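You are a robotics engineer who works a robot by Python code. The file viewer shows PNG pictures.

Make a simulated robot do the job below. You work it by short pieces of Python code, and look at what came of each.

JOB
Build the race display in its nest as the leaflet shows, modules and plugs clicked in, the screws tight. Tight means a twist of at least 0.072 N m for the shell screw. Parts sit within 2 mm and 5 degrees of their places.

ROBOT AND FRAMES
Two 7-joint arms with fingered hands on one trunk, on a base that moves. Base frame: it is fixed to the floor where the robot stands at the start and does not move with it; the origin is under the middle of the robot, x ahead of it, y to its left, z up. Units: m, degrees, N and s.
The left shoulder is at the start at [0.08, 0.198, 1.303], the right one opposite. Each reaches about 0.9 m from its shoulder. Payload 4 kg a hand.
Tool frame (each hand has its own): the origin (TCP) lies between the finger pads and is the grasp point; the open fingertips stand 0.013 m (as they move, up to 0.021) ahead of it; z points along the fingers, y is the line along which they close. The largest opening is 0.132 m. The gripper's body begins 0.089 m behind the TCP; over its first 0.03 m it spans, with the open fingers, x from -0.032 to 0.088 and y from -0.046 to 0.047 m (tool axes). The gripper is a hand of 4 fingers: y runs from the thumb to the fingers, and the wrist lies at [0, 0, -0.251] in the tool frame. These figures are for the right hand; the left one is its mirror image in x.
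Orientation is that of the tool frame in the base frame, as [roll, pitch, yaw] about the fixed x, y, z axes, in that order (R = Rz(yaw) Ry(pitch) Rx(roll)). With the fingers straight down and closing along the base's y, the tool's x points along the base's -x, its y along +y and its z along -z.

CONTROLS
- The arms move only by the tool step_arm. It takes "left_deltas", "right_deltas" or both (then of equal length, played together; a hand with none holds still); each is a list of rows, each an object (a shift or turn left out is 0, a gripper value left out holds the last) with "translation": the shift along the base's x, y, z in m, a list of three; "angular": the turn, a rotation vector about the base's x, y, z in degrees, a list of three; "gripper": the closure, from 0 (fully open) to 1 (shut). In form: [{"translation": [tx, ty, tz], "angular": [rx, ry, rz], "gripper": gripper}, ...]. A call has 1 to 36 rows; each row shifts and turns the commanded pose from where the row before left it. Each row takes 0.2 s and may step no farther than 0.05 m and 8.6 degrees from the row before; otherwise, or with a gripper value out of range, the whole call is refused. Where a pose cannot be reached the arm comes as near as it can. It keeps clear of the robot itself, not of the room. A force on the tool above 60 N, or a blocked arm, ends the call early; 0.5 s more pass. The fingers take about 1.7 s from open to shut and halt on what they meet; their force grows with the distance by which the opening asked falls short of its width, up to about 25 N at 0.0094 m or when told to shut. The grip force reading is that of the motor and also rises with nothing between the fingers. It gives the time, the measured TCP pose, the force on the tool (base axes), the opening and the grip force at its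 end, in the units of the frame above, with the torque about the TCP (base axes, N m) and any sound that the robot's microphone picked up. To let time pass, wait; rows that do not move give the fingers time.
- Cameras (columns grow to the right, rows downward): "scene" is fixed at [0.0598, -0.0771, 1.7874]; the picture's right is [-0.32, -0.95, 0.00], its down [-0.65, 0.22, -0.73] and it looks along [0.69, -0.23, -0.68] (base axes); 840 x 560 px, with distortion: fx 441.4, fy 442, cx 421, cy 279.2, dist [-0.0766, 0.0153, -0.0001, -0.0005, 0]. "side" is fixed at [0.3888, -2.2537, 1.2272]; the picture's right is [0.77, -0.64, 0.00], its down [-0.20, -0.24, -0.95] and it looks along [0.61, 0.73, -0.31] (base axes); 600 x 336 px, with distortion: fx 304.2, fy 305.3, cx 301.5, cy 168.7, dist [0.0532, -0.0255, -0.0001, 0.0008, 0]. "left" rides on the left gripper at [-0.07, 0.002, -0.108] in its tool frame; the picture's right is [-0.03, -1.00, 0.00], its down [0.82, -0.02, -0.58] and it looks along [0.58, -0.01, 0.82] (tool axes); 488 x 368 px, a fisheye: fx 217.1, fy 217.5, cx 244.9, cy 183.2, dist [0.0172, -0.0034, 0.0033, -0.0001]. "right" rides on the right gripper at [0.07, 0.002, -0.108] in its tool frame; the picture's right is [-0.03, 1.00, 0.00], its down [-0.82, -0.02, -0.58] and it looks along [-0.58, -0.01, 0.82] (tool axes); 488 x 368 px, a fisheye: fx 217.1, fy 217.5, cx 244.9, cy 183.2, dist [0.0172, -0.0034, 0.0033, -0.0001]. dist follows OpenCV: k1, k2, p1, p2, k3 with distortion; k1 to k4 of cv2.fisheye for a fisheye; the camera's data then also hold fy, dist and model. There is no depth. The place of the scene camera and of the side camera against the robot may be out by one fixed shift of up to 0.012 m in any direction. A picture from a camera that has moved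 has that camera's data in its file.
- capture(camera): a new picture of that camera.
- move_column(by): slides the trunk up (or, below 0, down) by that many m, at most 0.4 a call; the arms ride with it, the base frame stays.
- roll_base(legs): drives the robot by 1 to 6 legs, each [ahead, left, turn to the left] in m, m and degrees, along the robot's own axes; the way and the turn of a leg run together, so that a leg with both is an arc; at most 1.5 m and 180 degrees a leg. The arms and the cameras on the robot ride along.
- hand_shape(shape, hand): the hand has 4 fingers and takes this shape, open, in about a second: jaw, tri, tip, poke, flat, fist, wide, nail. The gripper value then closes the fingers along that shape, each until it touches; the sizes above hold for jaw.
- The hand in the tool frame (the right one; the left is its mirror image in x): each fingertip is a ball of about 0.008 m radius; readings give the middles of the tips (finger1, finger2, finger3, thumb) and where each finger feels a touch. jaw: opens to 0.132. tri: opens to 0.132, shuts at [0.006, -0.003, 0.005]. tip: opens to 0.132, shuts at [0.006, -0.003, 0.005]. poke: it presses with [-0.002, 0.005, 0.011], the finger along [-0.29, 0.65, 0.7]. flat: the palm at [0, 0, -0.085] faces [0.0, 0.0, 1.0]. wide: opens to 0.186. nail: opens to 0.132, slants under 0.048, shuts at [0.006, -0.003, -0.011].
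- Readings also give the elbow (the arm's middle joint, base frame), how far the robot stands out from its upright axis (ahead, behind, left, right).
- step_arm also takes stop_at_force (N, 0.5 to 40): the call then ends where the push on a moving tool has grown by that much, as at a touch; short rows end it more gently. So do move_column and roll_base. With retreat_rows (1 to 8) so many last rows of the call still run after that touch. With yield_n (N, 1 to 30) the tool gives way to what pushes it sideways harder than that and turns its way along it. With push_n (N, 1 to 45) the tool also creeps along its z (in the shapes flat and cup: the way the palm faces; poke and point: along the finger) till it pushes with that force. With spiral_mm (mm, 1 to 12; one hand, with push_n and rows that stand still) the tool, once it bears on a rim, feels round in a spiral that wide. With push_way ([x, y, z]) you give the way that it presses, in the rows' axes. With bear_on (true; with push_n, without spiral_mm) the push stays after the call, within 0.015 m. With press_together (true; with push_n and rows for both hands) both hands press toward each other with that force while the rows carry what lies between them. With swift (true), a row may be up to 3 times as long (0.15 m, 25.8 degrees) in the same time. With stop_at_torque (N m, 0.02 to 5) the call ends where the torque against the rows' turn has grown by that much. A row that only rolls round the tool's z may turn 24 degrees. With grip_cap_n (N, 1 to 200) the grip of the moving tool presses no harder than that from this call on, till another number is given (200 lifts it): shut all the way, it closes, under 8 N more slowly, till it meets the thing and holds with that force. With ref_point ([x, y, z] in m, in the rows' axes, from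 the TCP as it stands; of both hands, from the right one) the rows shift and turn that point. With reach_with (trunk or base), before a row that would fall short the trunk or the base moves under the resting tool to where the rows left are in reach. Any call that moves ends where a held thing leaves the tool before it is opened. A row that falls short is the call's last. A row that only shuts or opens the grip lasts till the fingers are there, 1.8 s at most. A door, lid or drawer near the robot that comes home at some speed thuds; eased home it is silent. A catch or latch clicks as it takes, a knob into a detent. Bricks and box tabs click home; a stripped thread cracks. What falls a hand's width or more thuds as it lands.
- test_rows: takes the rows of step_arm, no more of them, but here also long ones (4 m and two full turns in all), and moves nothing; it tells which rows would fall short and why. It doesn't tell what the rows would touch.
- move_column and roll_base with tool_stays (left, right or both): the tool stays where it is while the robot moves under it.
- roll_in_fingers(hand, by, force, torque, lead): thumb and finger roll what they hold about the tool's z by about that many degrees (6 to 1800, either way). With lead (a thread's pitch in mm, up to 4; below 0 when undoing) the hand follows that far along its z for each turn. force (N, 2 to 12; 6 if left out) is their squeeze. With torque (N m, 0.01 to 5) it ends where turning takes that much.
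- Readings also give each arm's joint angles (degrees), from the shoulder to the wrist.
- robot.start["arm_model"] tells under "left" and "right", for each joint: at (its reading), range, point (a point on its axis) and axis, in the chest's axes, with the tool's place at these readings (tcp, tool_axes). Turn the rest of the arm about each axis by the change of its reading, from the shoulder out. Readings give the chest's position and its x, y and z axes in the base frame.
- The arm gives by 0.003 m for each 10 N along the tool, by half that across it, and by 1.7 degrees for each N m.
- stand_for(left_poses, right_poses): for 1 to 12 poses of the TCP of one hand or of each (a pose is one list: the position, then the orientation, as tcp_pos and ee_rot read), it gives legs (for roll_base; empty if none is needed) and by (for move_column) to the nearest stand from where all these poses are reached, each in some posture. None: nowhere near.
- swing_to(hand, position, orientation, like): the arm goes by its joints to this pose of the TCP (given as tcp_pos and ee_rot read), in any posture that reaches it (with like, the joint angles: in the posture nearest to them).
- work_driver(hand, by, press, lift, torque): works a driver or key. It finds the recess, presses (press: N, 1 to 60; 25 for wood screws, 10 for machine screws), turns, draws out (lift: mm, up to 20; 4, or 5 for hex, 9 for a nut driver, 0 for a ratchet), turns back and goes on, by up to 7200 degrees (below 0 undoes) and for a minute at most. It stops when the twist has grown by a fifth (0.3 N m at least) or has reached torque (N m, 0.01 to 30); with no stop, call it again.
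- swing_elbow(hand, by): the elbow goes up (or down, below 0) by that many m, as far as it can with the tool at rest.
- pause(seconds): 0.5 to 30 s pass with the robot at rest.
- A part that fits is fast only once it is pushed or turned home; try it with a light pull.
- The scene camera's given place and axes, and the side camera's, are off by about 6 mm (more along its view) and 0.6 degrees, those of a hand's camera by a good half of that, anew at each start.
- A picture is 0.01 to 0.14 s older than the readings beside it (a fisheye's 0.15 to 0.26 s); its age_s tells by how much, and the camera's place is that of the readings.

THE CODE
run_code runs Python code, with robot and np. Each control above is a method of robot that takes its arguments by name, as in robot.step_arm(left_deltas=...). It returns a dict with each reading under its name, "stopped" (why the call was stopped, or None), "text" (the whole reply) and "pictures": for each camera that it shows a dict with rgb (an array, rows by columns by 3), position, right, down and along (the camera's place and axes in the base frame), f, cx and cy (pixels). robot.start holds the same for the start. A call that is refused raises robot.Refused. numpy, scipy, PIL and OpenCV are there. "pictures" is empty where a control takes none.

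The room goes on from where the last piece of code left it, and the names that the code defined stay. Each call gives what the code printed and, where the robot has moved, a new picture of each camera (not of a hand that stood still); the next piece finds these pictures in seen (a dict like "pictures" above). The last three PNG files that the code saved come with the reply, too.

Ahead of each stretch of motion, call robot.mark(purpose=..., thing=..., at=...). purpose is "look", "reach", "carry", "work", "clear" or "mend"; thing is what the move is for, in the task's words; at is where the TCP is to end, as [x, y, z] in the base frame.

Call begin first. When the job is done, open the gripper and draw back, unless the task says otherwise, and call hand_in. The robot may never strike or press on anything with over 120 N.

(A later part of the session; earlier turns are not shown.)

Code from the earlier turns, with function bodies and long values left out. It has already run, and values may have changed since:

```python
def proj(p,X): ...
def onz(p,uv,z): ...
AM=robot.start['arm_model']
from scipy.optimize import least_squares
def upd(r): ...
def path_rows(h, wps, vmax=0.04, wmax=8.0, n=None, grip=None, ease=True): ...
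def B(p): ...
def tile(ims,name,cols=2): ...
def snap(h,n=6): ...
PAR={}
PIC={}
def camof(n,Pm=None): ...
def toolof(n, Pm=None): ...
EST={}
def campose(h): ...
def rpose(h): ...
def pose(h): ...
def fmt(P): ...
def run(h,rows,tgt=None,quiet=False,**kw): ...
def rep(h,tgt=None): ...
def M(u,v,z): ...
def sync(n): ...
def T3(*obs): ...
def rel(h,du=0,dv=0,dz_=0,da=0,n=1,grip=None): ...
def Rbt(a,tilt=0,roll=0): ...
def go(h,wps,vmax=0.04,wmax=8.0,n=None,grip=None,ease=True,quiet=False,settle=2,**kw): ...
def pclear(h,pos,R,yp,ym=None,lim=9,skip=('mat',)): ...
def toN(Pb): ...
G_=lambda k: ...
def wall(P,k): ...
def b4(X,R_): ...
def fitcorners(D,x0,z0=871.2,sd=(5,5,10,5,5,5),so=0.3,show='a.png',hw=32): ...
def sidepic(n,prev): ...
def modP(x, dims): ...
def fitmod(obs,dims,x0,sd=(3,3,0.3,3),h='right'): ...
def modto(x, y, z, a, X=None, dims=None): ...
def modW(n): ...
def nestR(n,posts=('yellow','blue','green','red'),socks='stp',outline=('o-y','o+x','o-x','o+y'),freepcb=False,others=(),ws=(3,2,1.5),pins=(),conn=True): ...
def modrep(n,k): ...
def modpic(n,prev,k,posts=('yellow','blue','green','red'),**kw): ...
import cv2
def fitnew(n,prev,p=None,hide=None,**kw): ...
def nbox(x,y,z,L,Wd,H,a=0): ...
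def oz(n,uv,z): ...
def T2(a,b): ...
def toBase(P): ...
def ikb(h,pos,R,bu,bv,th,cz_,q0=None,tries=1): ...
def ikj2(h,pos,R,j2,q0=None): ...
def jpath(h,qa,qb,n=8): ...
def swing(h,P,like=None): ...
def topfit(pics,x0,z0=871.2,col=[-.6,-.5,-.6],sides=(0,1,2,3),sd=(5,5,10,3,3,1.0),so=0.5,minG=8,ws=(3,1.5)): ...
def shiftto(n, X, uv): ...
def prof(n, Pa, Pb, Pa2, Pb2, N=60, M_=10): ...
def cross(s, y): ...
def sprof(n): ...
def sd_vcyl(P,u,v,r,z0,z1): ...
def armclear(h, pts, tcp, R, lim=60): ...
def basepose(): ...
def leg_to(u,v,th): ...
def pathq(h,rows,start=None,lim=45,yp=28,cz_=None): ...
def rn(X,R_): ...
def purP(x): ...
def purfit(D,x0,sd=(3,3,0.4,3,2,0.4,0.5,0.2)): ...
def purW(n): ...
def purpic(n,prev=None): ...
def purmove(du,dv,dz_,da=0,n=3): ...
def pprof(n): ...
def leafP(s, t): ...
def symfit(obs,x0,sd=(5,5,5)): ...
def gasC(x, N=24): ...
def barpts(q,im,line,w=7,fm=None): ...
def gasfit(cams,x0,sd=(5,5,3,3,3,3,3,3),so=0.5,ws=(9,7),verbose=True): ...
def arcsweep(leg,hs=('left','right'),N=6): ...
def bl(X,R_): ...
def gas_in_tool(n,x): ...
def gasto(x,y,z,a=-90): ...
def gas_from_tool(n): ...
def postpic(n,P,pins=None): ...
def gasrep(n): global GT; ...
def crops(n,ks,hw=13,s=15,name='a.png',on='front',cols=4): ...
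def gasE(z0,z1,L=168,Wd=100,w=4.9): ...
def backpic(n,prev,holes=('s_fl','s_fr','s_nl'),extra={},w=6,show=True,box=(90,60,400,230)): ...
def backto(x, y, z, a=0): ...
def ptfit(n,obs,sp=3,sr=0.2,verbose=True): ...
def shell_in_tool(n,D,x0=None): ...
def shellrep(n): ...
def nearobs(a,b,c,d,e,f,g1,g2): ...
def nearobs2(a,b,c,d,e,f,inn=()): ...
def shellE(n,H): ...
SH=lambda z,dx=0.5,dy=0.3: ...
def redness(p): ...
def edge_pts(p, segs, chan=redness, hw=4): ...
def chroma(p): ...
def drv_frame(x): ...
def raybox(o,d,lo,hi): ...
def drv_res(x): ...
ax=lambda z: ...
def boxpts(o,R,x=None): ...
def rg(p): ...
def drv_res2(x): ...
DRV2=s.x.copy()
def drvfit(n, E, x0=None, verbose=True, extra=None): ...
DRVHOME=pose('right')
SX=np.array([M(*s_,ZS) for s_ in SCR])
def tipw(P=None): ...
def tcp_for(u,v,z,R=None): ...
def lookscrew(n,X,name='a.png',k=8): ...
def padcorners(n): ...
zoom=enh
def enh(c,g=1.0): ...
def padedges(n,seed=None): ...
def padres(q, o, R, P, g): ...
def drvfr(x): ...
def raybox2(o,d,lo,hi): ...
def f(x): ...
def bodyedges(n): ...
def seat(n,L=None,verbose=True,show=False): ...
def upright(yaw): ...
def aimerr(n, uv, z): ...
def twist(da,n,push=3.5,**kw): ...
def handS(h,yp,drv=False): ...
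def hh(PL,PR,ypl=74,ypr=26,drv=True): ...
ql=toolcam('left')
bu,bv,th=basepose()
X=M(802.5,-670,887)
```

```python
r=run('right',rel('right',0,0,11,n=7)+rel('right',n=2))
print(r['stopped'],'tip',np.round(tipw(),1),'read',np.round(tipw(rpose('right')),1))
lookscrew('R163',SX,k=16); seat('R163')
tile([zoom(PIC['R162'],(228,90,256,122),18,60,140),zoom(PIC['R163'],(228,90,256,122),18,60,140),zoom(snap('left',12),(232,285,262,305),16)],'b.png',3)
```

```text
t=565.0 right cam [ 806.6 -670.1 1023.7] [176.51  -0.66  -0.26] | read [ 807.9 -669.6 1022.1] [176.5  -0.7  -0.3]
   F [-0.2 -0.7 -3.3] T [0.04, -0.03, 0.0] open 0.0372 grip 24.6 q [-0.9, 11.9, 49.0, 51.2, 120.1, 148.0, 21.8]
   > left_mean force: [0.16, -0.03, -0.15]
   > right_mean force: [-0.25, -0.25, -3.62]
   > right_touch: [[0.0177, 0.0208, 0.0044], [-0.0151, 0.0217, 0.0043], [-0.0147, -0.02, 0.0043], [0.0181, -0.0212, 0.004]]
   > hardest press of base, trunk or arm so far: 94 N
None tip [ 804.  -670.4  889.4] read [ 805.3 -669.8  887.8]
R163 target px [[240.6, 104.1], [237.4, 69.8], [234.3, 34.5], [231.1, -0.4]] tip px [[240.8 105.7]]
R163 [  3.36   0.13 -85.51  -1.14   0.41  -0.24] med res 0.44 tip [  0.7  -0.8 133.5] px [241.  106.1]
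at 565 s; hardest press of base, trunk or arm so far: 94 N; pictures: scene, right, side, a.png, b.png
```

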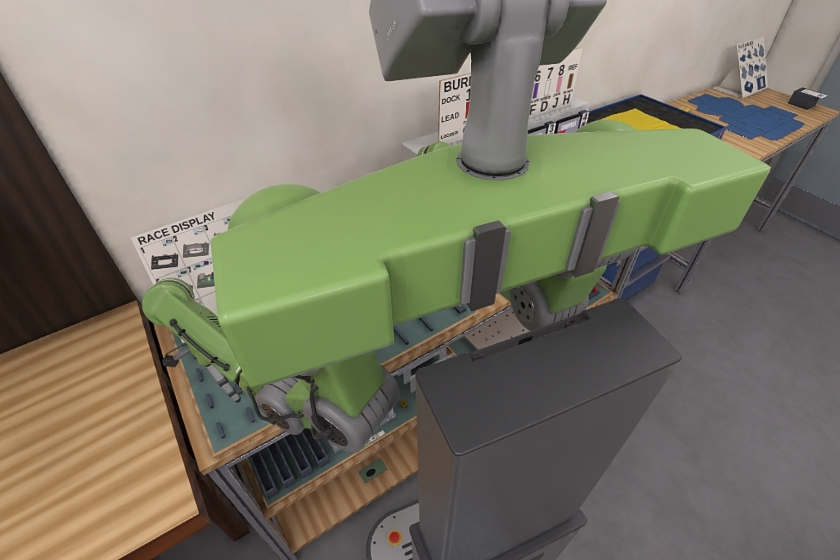

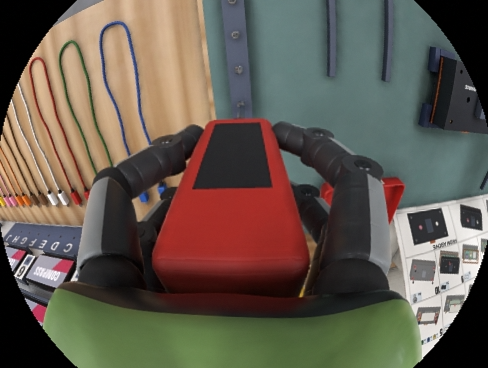

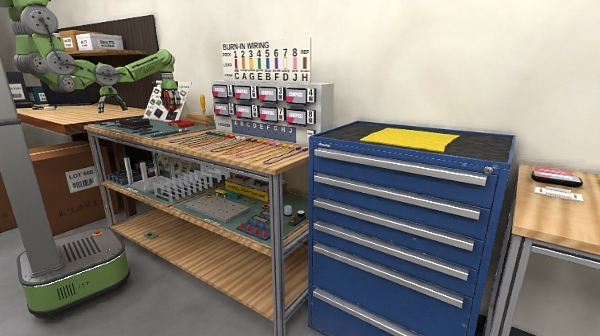

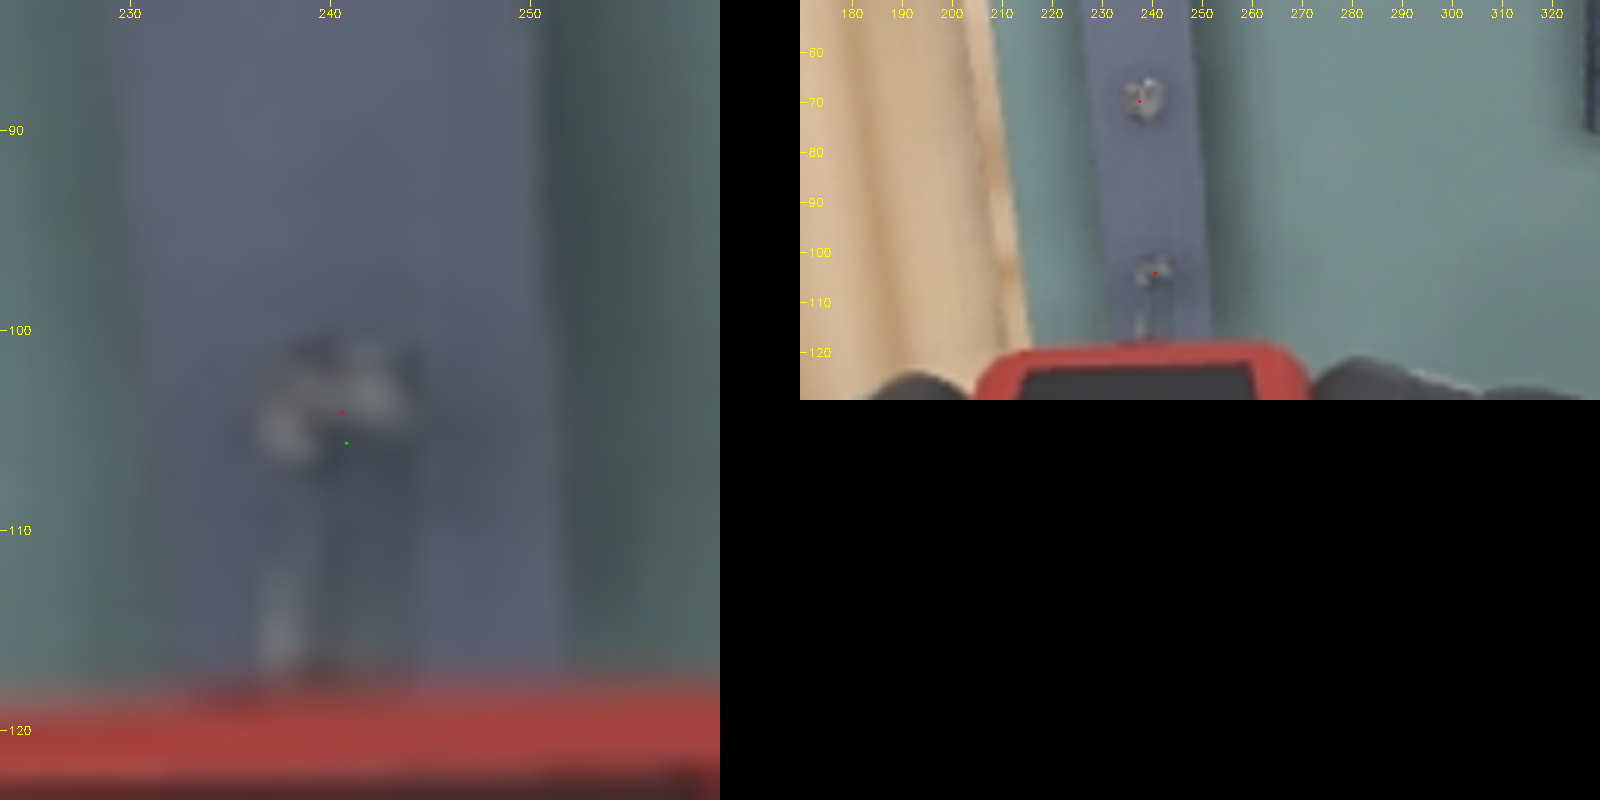

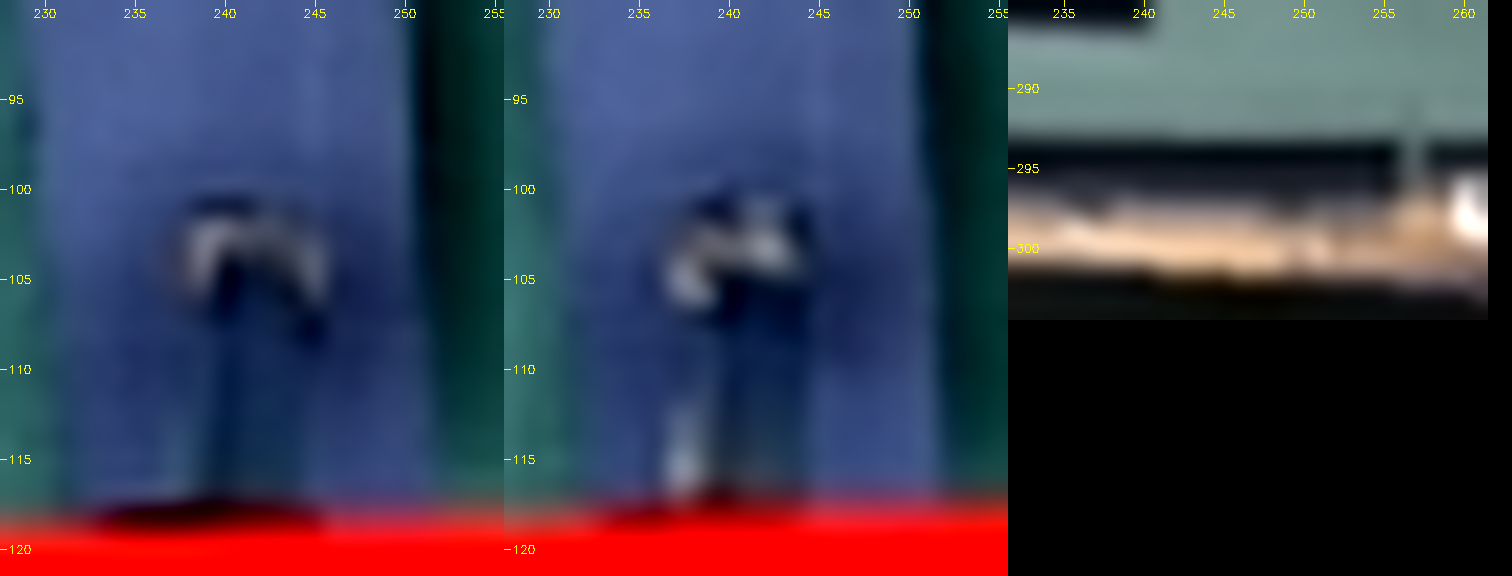

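```python
def bgmask(n):
    m=np.zeros((368,488),np.uint8); cv2.circle(m,(245,183),228,1,-1); m[108:,70:410]=0; m[255:]=0; m[:4]=0; return m
def gray(n): return cv2.GaussianBlur(PIC[n]['f32'].mean(2).astype(np.float32),(0,0),0.8)
def register(n,ref,zpl=871.0,verbose=True,mask=None,hfun=None):
    # fit the pose of picture n to picture ref through the bench plane
    qr=camof(ref); g0=np.log(gray(ref)+20); g1=np.log(gray(n)+20)
    hp=lambda g:g-cv2.GaussianBlur(g,(0,0),5); g0=hp(g0); g1=hp(g1)
    gy,gx=np.gradient(g0); mag=np.hypot(gx,gy); m=(bgmask(ref) if mask is None else mask)>0
    ys,xs=np.where(m&(mag>0.015)); uv=np.c_[xs,ys].astype(float); X=onz(qr,uv,zpl*1e-3); Xb=B(X)*1000
    ok=(Xb[:,0]>640)&(Xb[:,0]<1000)&(Xb[:,1]>-1150)&(Xb[:,1]<(-420 if hfun is None else 100)); 
    ok&=~((np.abs(Xb[:,1]+671)<22)&(Xb[:,0]<910))
    X=X[ok]; v0=g0[ys[ok],xs[ok]]; m1=bgmask(n); ks=[f'pic.{n}.{i}' for i in range(6)]
    p1=proj(camof(n),X); ii=np.clip(np.round(p1).astype(int),0,[487,367]); k=cv2.erode(m1,np.ones((7,7),np.uint8))[ii[:,1],ii[:,0]]>0; X=X[k]; v0=v0[k]
    from scipy.ndimage import map_coordinates
    def f(x):
        Pm=dict(PAR); Pm.update(zip(ks,x)); p=proj(camof(n,Pm),X)
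        return np.r_[(map_coordinates(g1,[p[:,1],p[:,0]],order=1,mode='nearest')-v0)/0.05/4,x[:3]/3,x[3:]/0.15]
    s=least_squares(f,[PAR[k] for k in ks],loss='soft_l1',diff_step=None,x_scale=[1,1,1,.2,.2,.2]); PAR.update(zip(ks,s.x))
    if verbose: print(n,'n',len(X),np.round(s.x,2),'rms',np.round(s.fun[:-6].std()*0.2,3),'tcp',fmt(toolof(n)))
print('R161',fmt(toolof('R161')))
for n in ('R160','R162','R163','R159','R158','R157','R156','R155','R154','R153','R152'): register(n,'R161')
```

```text
R161 [ 806.2 -670.7 1019.8] [177.02  -0.84  -0.3 ]
R160 n 11830 [ 0.03 -0.42 -0.53 -0.02  0.14  0.01] rms 0.02 tcp [ 804.6 -669.6 1019.8] [176.97  -0.73  -0.18]
R162 n 11704 [ 0.14 -0.63 -0.55 -0.13  0.08  0.03] rms 0.021 tcp [ 807.2 -670.  1018.3] [176.61  -0.67  -0.22]
R163 n 11819 [ 0.46 -0.47 -0.   -0.01  0.1  -0.  ] rms 0.024 tcp [ 806.7 -670.7 1023.6] [176.51  -0.76  -0.28]
R159 n 5801 [-0.01  0.02 -0.61 -0.1  -0.08 -0.08] rms 0.03 tcp [ 806.1 -668.9 1019.2] [-161.33   -0.96   -0.33]
R158 n 6167 [ 0.06 -0.02 -1.09 -0.17 -0.06  0.05] rms 0.029 tcp [ 804.4 -668.3 1025.5] [-161.2    -0.89   -0.24]
R157 n 5884 [-0.01 -0.   -0.97 -0.01 -0.04  0.02] rms 0.03 tcp [ 804.9 -668.9 1019.1] [-161.28   -0.77   -0.27]
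R156 n 5903 [-0.03  0.   -1.09 -0.02 -0.04 -0.01] rms 0.03 tcp [ 805.  -669.1 1019.4] [-161.32   -0.8    -0.31]
R155 n 6100 [ 0.03  0.04  0.43 -0.14 -0.2   0.01] rms 0.029 tcp [ 804.3 -668.5 1025.4] [-161.26   -0.78   -0.24]
R154 n 5581 [-0.08  0.01 -1.16  0.01 -0.05 -0.07] rms 0.038 tcp [ 807.2 -676.6 1026.4] [-161.33    1.32   -2.35]
R153 n 5390 [-0.01  0.02 -0.88 -0.02 -0.11  0.07] rms 0.038 tcp [ 806.5 -676.7 1019.7] [-161.29    1.43   -2.25]
R152 n 1817 [-0.04  0.02 -0.21  0.13  0.06  0.02] rms 0.033 tcp [ 804.5 -670.6 1031.3] [-117.86   -0.09    0.31]
at 565 s; hardest press of base, trunk or arm so far: 94 N; pictures: none, as the robot has not moved
```

```python
ims=[zoom(PIC['R126'],(50,20,100,75),12,40,190),zoom(PIC['R126'],(290,15,340,75),12,40,190),zoom(PIC['R109'],(0,135,50,195),12,20,190),zoom(PIC['R4'],(295,5,345,55),12,20,190),zoom(PIC['R5'],(395,15,455,70),11,20,190),zoom(PIC['R151'],(215,80,265,115),12,20,190)]
tile(ims,'a.png',3)
```

```text
at 565 s; hardest press of base, trunk or arm so far: 94 N; pictures: a.png
```

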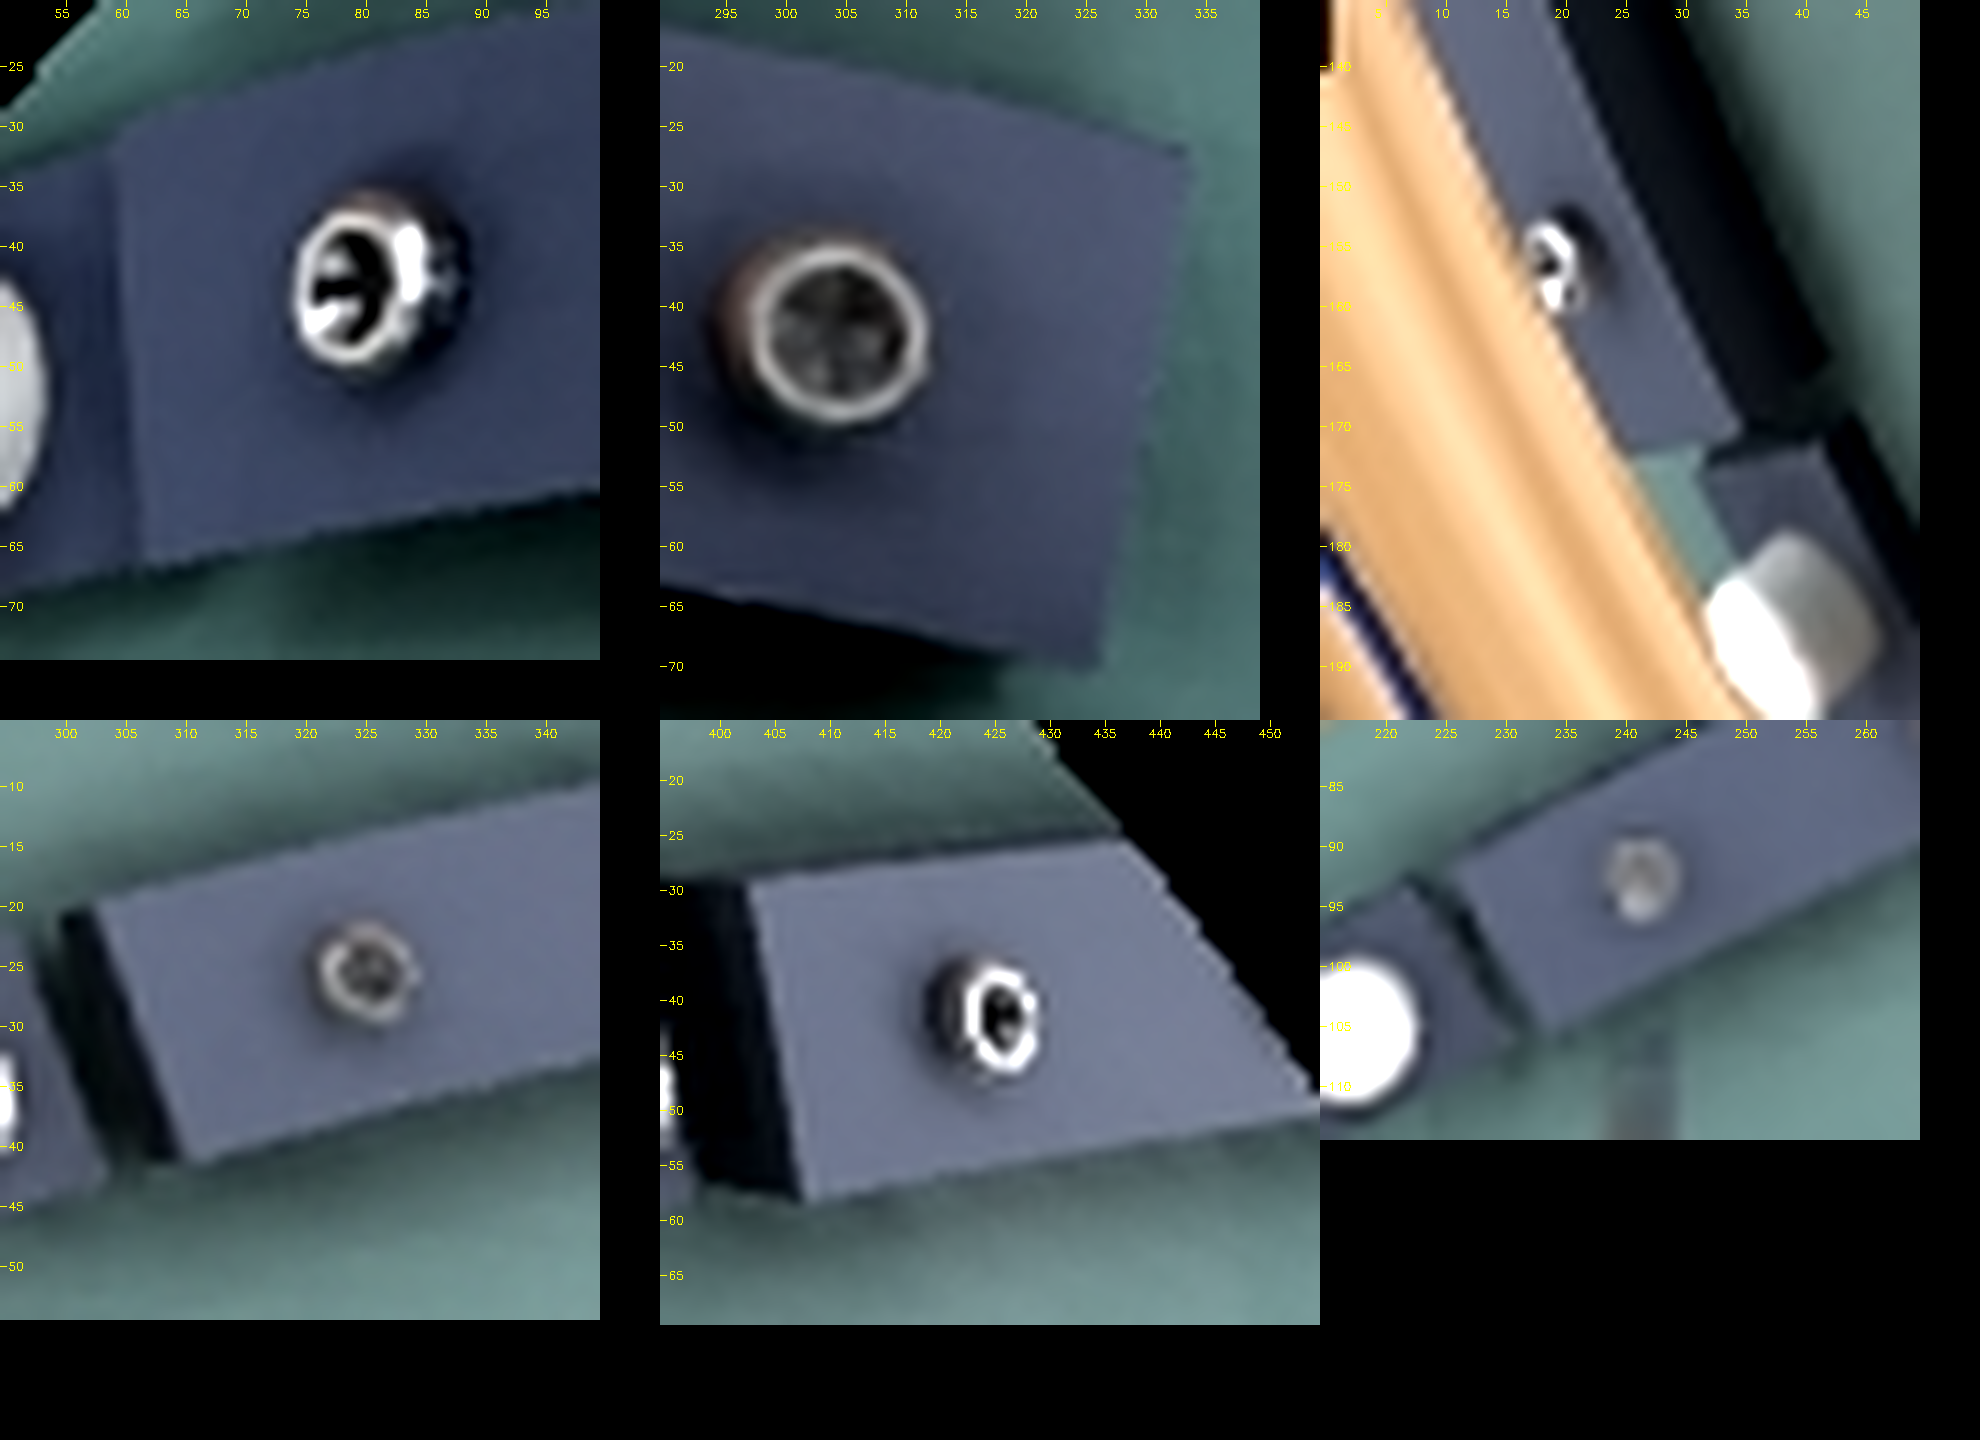

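```python
print('head',T3(('R126',(78.6,43.3)),('R109',(18.5,156.6)),('R4',(325.3,25.6)),('R5',(425.6,41.6))))
print('corner -v',T3(('R126',(58.7,30.7)),('R109',(25.0,172.5)),('R4',(302.5,19.6)),('R5',(402.5,29.3))))
print('corner +v',T3(('R126',(61.3,66.8)),('R109',(34.8,170.3)),('R4',(310,41.4)),('R5',(407.8,58.3))))
print('ring r',[oz('R126',uv,886) for uv in ((296.8,42.3),(311.9,42.3),(304.3,34.8),(304.3,49.8))],'recess',[oz('R126',uv,886) for uv in ((298.4,42.3),(310.3,42.3))])
print('head foot (far side)',[oz('R126',(294.6,42),z) for z in (883,882,881)],'R5',[oz('R5',(418.5,41),z) for z in (883,882,881)])
```

```text
head (array([ 802.8, -670. ,  885.9]), [[0.5, 0.9], [0.4, 0.4], [-0.1, -0.3], [0.5, -0.5]])
corner -v (array([ 822.5, -681.8,  881.9]), [[0.4, 0.4], [-0.2, 0.1], [-0.4, 0.1], [0.2, -0.2]])
corner +v (array([ 822.8, -658.4,  882.3]), [[0.2, 0.7], [0.2, 0.2], [-0.1, -0.3], [0.2, -0.4]])
ring r [array([ 686.2, -668.6,  886. ]), array([ 678.9, -670. ,  886. ]), array([ 683.1, -673. ,  886. ]), array([ 682. , -665.5,  886. ])] recess [array([ 685.4, -668.7,  886. ]), array([ 679.6, -669.9,  886. ])]
head foot (far side) [array([ 686.7, -668.7,  883. ]), array([ 686.4, -668.7,  882. ]), array([ 686.2, -668.8,  881. ])] R5 [array([ 808.8, -670.6,  883. ]), array([ 807.9, -670.4,  882. ]), array([ 807. , -670.2,  881. ])]
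at 565 s; hardest press of base, trunk or arm so far: 94 N; pictures: none, as the robot has not moved
```

```python
r=run('right',rel('right',0,0,12,n=4)+rel('right',n=2))
print('tip',np.round(tipw(),1))
lookscrew('R164',SX,k=16); seat('R164'); register('R164','R161')
tile([zoom(PIC['R163'],(228,90,256,122),18,60,140),zoom(PIC['R164'],(228,90,256,122),18,60,140),zoom(snap('left',12),(232,285,262,305),16)],'b.png',3)
```

```text
t=566.3 right cam [ 807.1 -668.9 1036.9] [176.56  -0.8   -0.25] | read [ 808.4 -668.8 1036.5] [176.5  -0.6  -0.3]
   F [-0.3  0.3 -2.5] T [-0.04, 0.01, -0.03] open 0.0374 grip 25.0 q [-0.9, 11.8, 51.8, 49.6, 118.0, 150.4, 19.7]
   > left_mean force: [0.37, 0.18, -0.37]
   > right_mean force: [-0.08, 0.17, -2.75]
   > right_touch: [[0.0186, 0.0211, 0.0049], [-0.015, 0.0207, 0.0038], [-0.0152, -0.0198, 0.0038], [0.0187, -0.0217, 0.0041]]
   > hardest press of base, trunk or arm so far: 94 N
tip [ 804.2 -669.1  902.7]
R164 target px [[239.7, 101.5], [236.7, 68.7], [233.8, 35.3], [230.8, 2.1]] tip px [[240.8 105.7]]
R164 [  3.48   0.15 -85.53  -0.88   0.22   0.25] med res 0.65 tip [  1.4  -0.4 133.5] px [241.4 105.5]
R164 n 12010 [ 1.18 -1.31 -0.45 -0.02 -0.   -0.07] rms 0.028 tcp [ 807.9 -670.6 1036.5] [176.49  -0.8   -0.23]
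at 566 s; hardest press of base, trunk or arm so far: 94 N; pictures: scene, right, side, a.png, b.png
```

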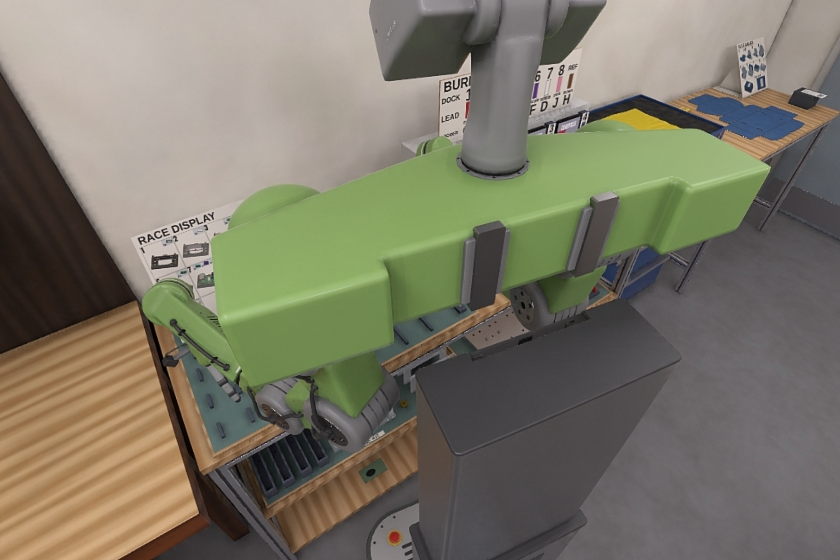

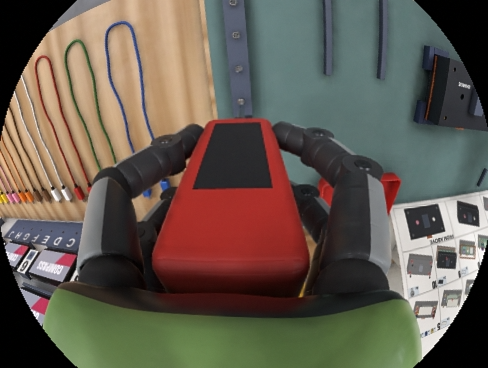

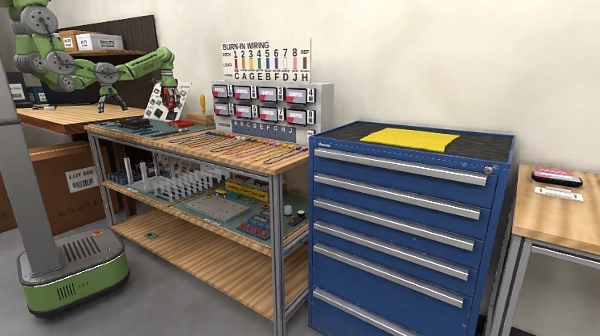

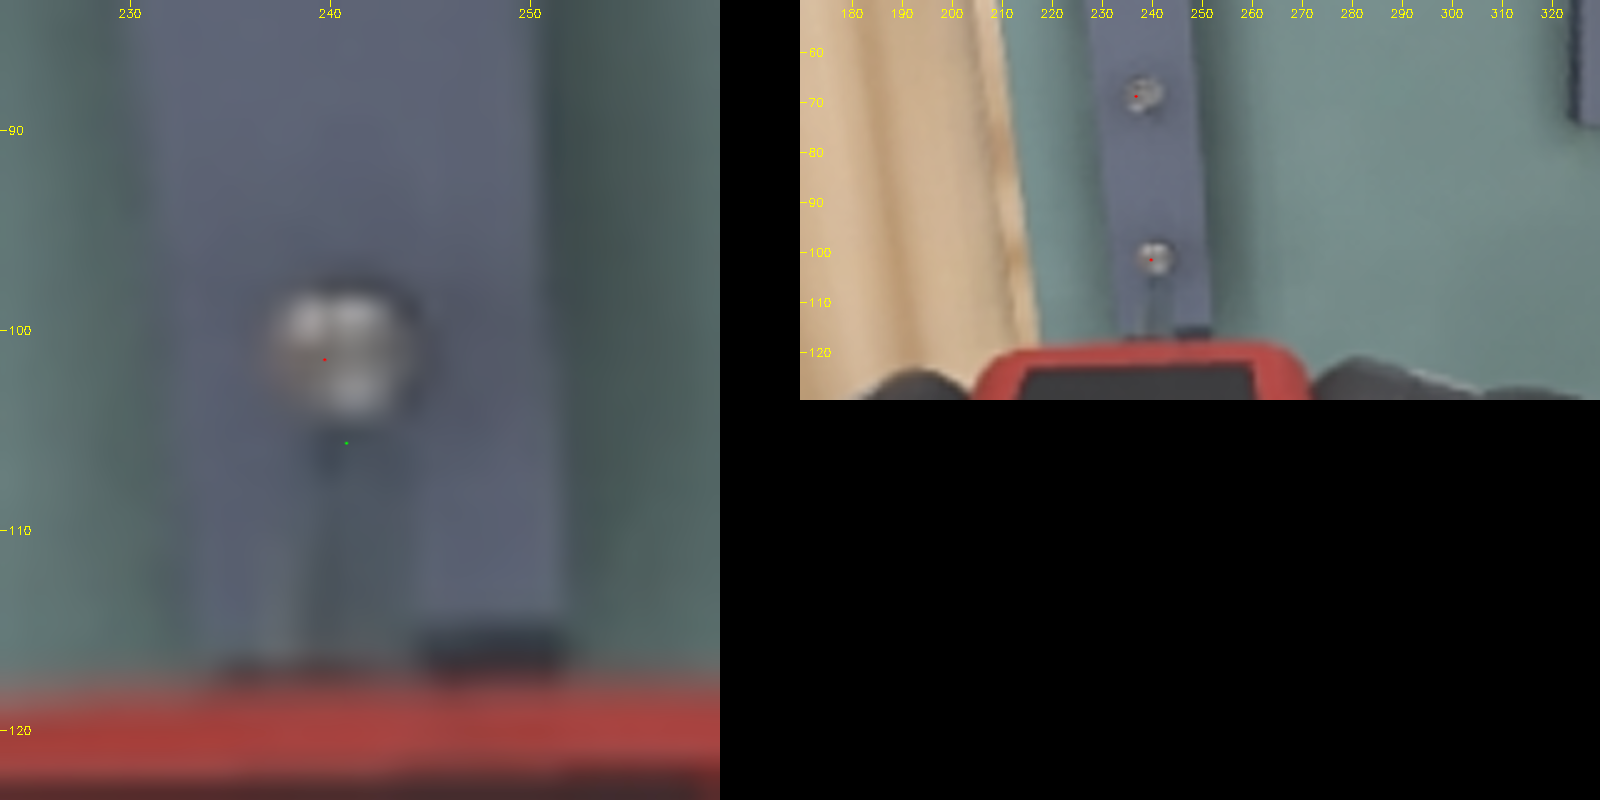

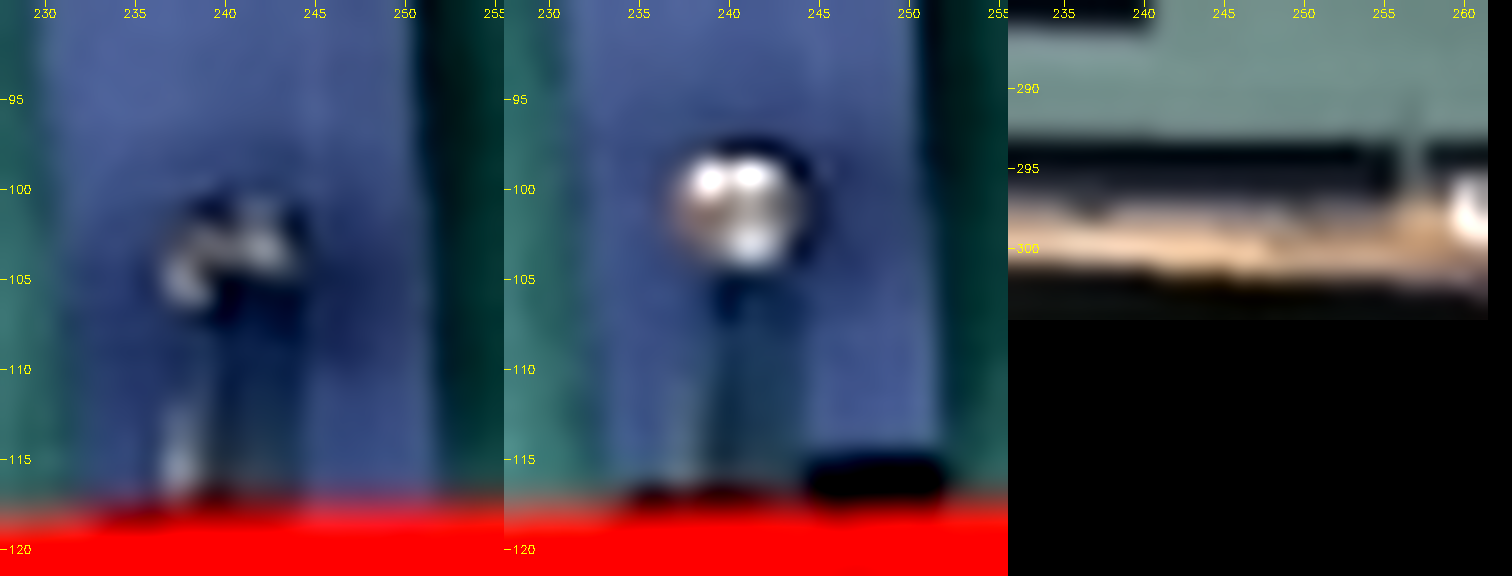

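```python
sync('R164')
robot.mark(purpose='look',thing='length of the bit, by a touch on the screw holder',at=tcp_for(784,-670.5,882,pose('right')[1]).tolist())
r=run('right',rel('right',-20,0,-9,n=3)+rel('right',0,0,-16,n=10),stop_at_force=2.0)
print('tip',np.round(tipw(),1))
lookscrew('R165',SX,k=16); seat('R165'); register('R165','R161')
tile([zoom(PIC['R164'],(228,90,256,122),18,60,140),zoom(PIC['R165'],(228,90,256,122),18,60,140),zoom(snap('left',12),(232,285,262,305),16)],'b.png',3)
```

```text
t=569.2 right cam [ 787.7 -671.6 1016.8] [176.32  -0.71  -0.22] | read [ 787.2 -670.4 1017.3] [176.5  -0.7  -0.3]
   F [ 0.1  0.5 -2.3] T [-0.01, -0.01, 0.0] open 0.0373 grip 25.2 q [-0.4, 6.3, 52.4, 54.1, 118.7, 149.6, 20.0]
   > right_touch: [[0.0176, 0.0205, 0.005], [-0.0153, 0.0213, 0.0038], [-0.0143, -0.0193, 0.0038], [0.0193, -0.0213, 0.0037]]
   > hardest press of base, trunk or arm so far: 94 N
   > stopped in row 10 (right hand): the force on the tool changed by as much as was asked; the commanded pose now lies on the row's line, as far along as the tool got
tip [ 785.  -671.9  882.6]
R165 target px [[243.4, 121.1], [240.3, 87.0], [237.1, 51.2], [233.7, 14.8]] tip px [[240.8 105.7]]
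R165 [  3.46   0.19 -85.41  -0.45  -0.01   0.25] med res 0.75 tip [  2.4   0.2 133.6] px [241.8 104.6]
R165 n 11004 [-0.01  0.06  0.93  0.03  0.08  0.14] rms 0.025 tcp [ 787.6 -671.3 1017.7] [176.46  -0.78  -0.27]
at 569 s; hardest press of base, trunk or arm so far: 94 N; pictures: scene, right, side, a.png, b.png
```

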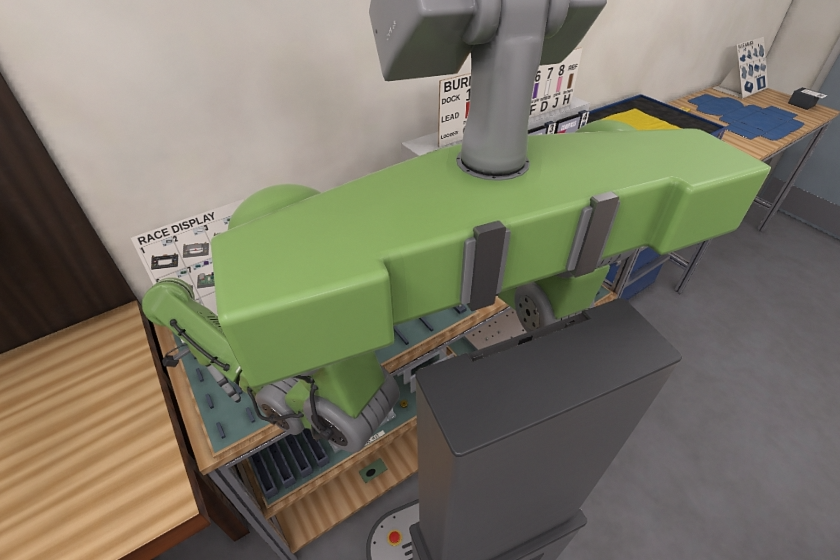

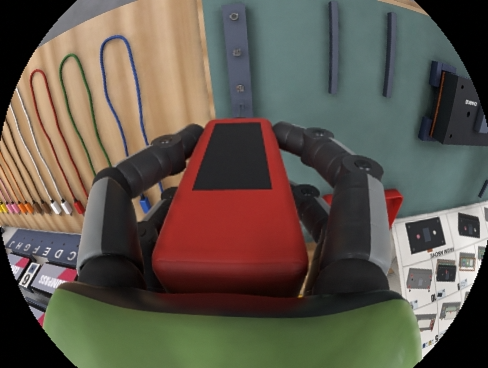

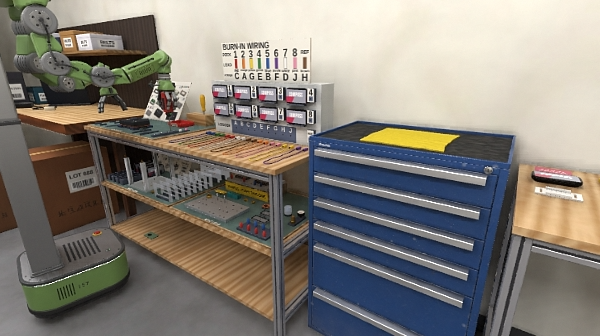

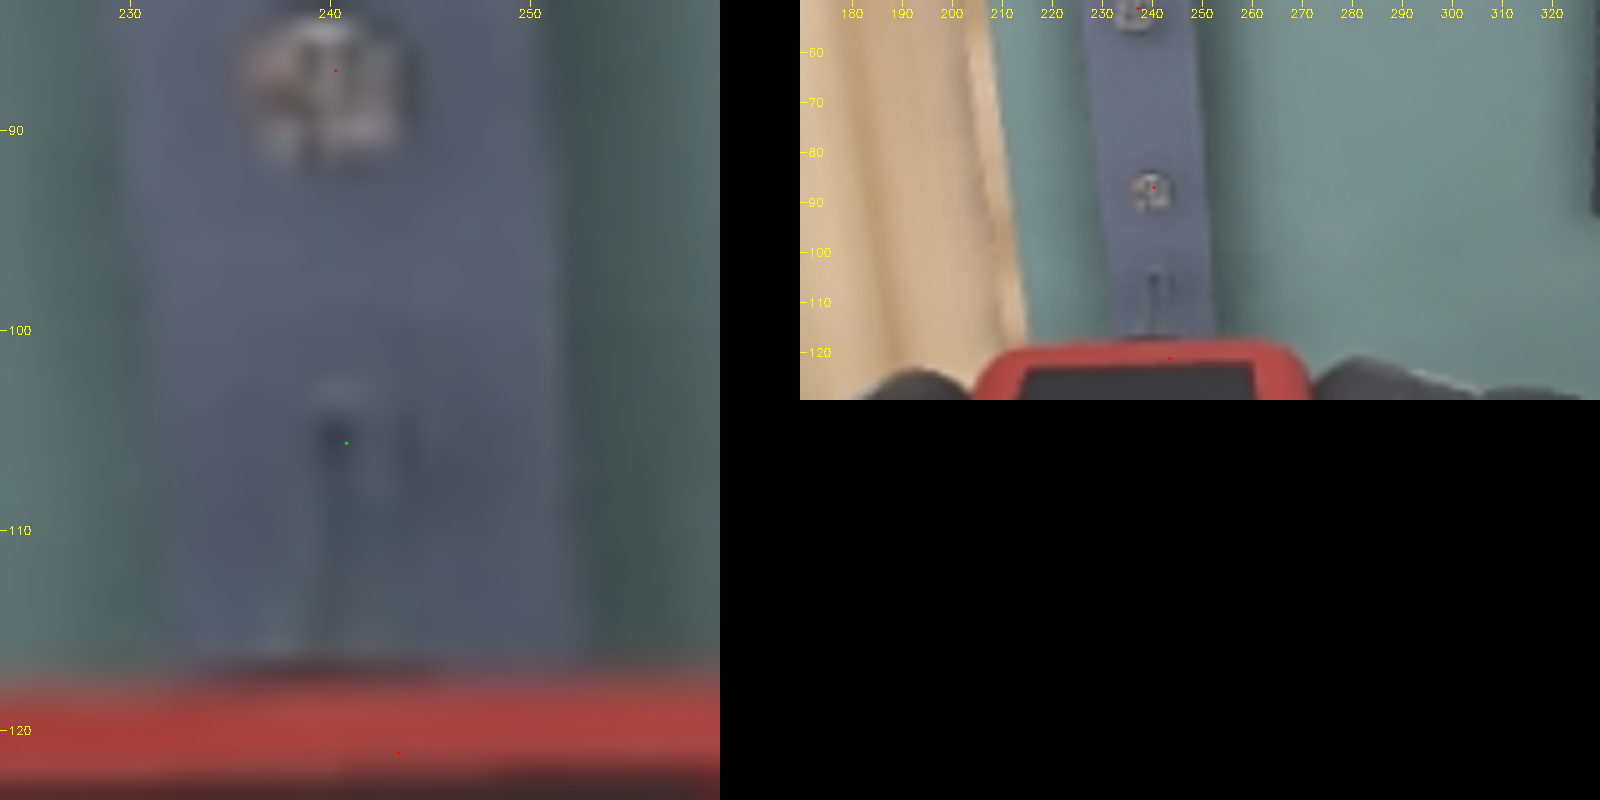

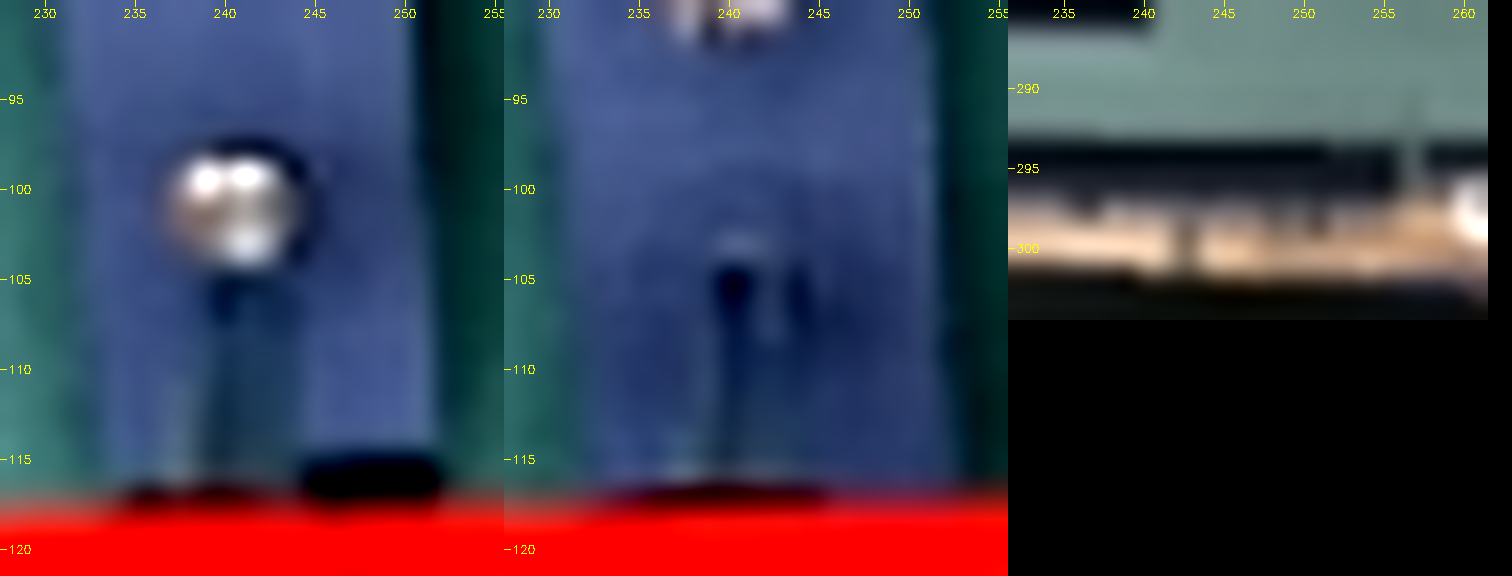

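```python
sync('R165'); LD=221.1
TIP,RDT=seat('R164'); print(TIP)
p,R=pose('right')
robot.mark(purpose='mend',thing='electric screwdriver, creeping in the fingers: back to its block for a new grip',at=DRVHOME[0].tolist())
r=go('right',[(p+M(0,0,20),None),(p+M(15,0,62),upright(200))],vmax=0.025,settle=0)
HOME=(346,-399,15.0)
leg=leg_to(*HOME); print(leg); arcsweep(leg,('right',))
```

```text
R164 [  3.48   0.15 -85.53  -0.88   0.22   0.25] med res 0.65 tip [  1.4  -0.4 135.6] px [241.4 105. ]
[ 0.0014 -0.0004  0.1356]
t=570.6 right cam [ 801.8 -670.9 1081.2] [-160.09   -0.84   -0.38] | read [ 802.4 -669.3 1080.8] [-160.    -0.8   -0.2] | aim [ 802.6 -671.3 1079.7] [-160.     -0.88   -0.22]
   F [-0.2  0.4 -3.4] T [0.05, -0.03, 0.01] open 0.0373 grip 25.4 q [-0.9, 8.8, 67.8, 37.6, 115.4, 153.2, -6.3]
   > right_touch: [[0.0184, 0.0212, 0.0054], [-0.015, 0.0208, 0.0041], [-0.0144, -0.0202, 0.0039], [0.019, -0.0208, 0.0044]]
   > hardest press of base, trunk or arm so far: 94 N
[0.06066145133747039, -0.04212873684771456, 27.4]
right [([285.0, -359.0], [802.0, -671.0, 1081.0]), ([294.0, -367.0], [834.0, -637.0, 1081.0]), ([303.0, -375.0], [863.0, -602.0, 1081.0]), ([313.0, -382.0], [889.0, -563.0, 1081.0]), ([324.0, -389.0], [912.0, -523.0, 1081.0]), ([335.0, -394.0], [932.0, -482.0, 1081.0]), ([346.0, -399.0], [949.0, -438.0, 1081.0])]
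at 571 s; hardest press of base, trunk or arm so far: 94 N; pictures: scene, right, side
```

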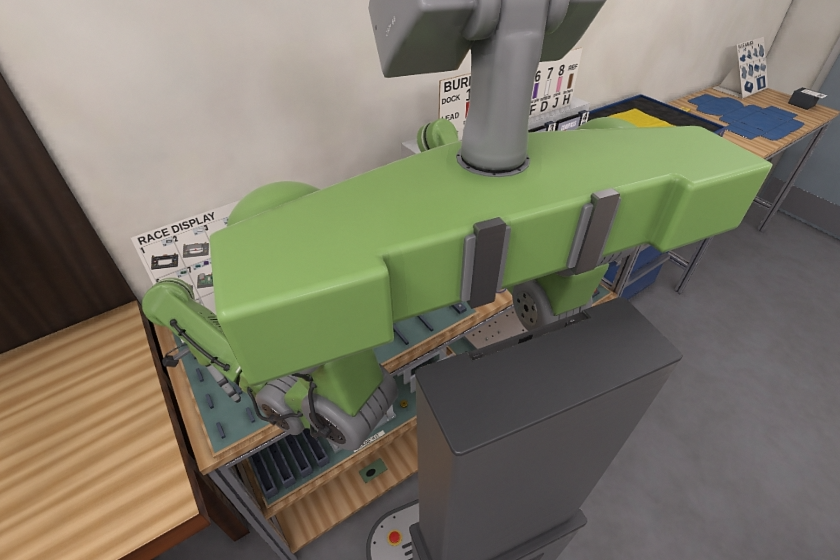

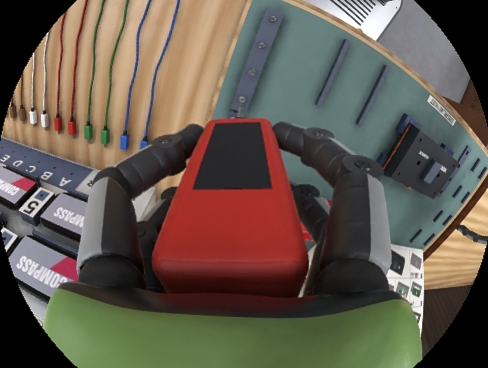

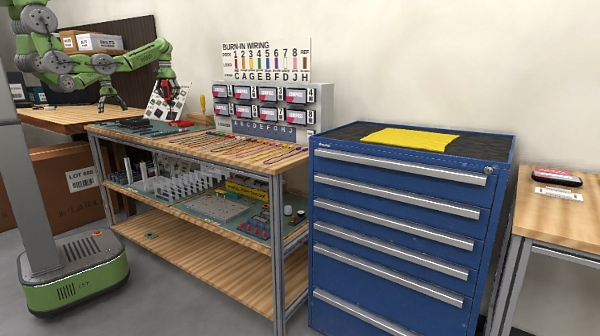

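```python
HOME=(343,-399,15.0); leg=leg_to(*HOME)
r=upd(robot.roll_base(legs=[leg],tool_stays='left')); print(r['stopped'],basepose())
for h in ('left','right'): EST[h]=campose(h); rep(h)
RD=upright(270); HOLE=B(drv_frame(DRV2)[0])*1000; print(HOLE)
wps=[(tcp_for(1040,-492,962),upright(262)),(tcp_for(1079.8,-516.4,950),RD)]
rows=path_rows('right',wps,vmax=0.025); print(len(rows),robot.test_rows(right_deltas=rows)['text'][:200]); pathq('right',rows)
```

```text
None (np.float64(345.6305421875813), np.float64(-399.65047017002075), 15.100000000000001)
t=575.7 left cam [771.6 -69.8 961.5] [-89.75 -10.43  -0.15] | read [771.7 -71.  962.5] [-90.  -10.4  -0.1]
   F [-0.4  0.3  0.8] T [-0.02, 0.02, -0.01] open 0.1312 grip 0.1 q [7.3, -4.6, 48.4, 64.7, 131.3, 146.7, -77.6]
   > right_touch: [[0.018, 0.0214, 0.0045], [-0.0145, 0.0199, 0.0043], [-0.0149, -0.0194, 0.0044], [0.0192, -0.0213, 0.0042]]
   > hardest press of base, trunk or arm so far: 94 N
t=575.7 right cam [ 945.4 -438.5 1081.2] [-132.6    -0.74   -0.4 ] | read [ 946.4 -437.  1080.6] [-132.5   -0.7   -0.3]
   F [ 0.2  0.3 -3.4] T [0.0, -0.03, 0.01] open 0.0373 grip 24.6 q [-0.8, 8.8, 67.8, 37.6, 115.4, 153.2, -6.2]
   > right_touch: [[0.018, 0.0214, 0.0045], [-0.0145, 0.0199, 0.0043], [-0.0149, -0.0194, 0.0044], [0.0192, -0.0213, 0.0042]]
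   > hardest press of base, trunk or arm so far: 94 N
[1079.5949 -516.1863  939.    ]
8 every row is in reach
right fingertips at the last pose, as now bent (base frame): [[1.159, -0.218, 1.08], [1.151, -0.183, 1.081], [1.197, -0.17, 1.081], [1.208, -0.205, 1.081]]
   0 [955, -444, 1083] [0, 10, 73, 26, 123, 144, -3] 0.0
   3 [1014, -475, 1093] [5, 28, 55, 26, 125, 141, -27] 0.0
   6 [1071, -507, 1088] [9, 48, 29, 27, 131, 132, -41] 0.0
   7 [1080, -513, 1086] [9, 52, 24, 27, 132, 130, -41] 0.0
arm {} hand {'rdrv': (-17.7, 6, 0)}
at 576 s; hardest press of base, trunk or arm so far: 94 N; pictures: scene, right, side
```

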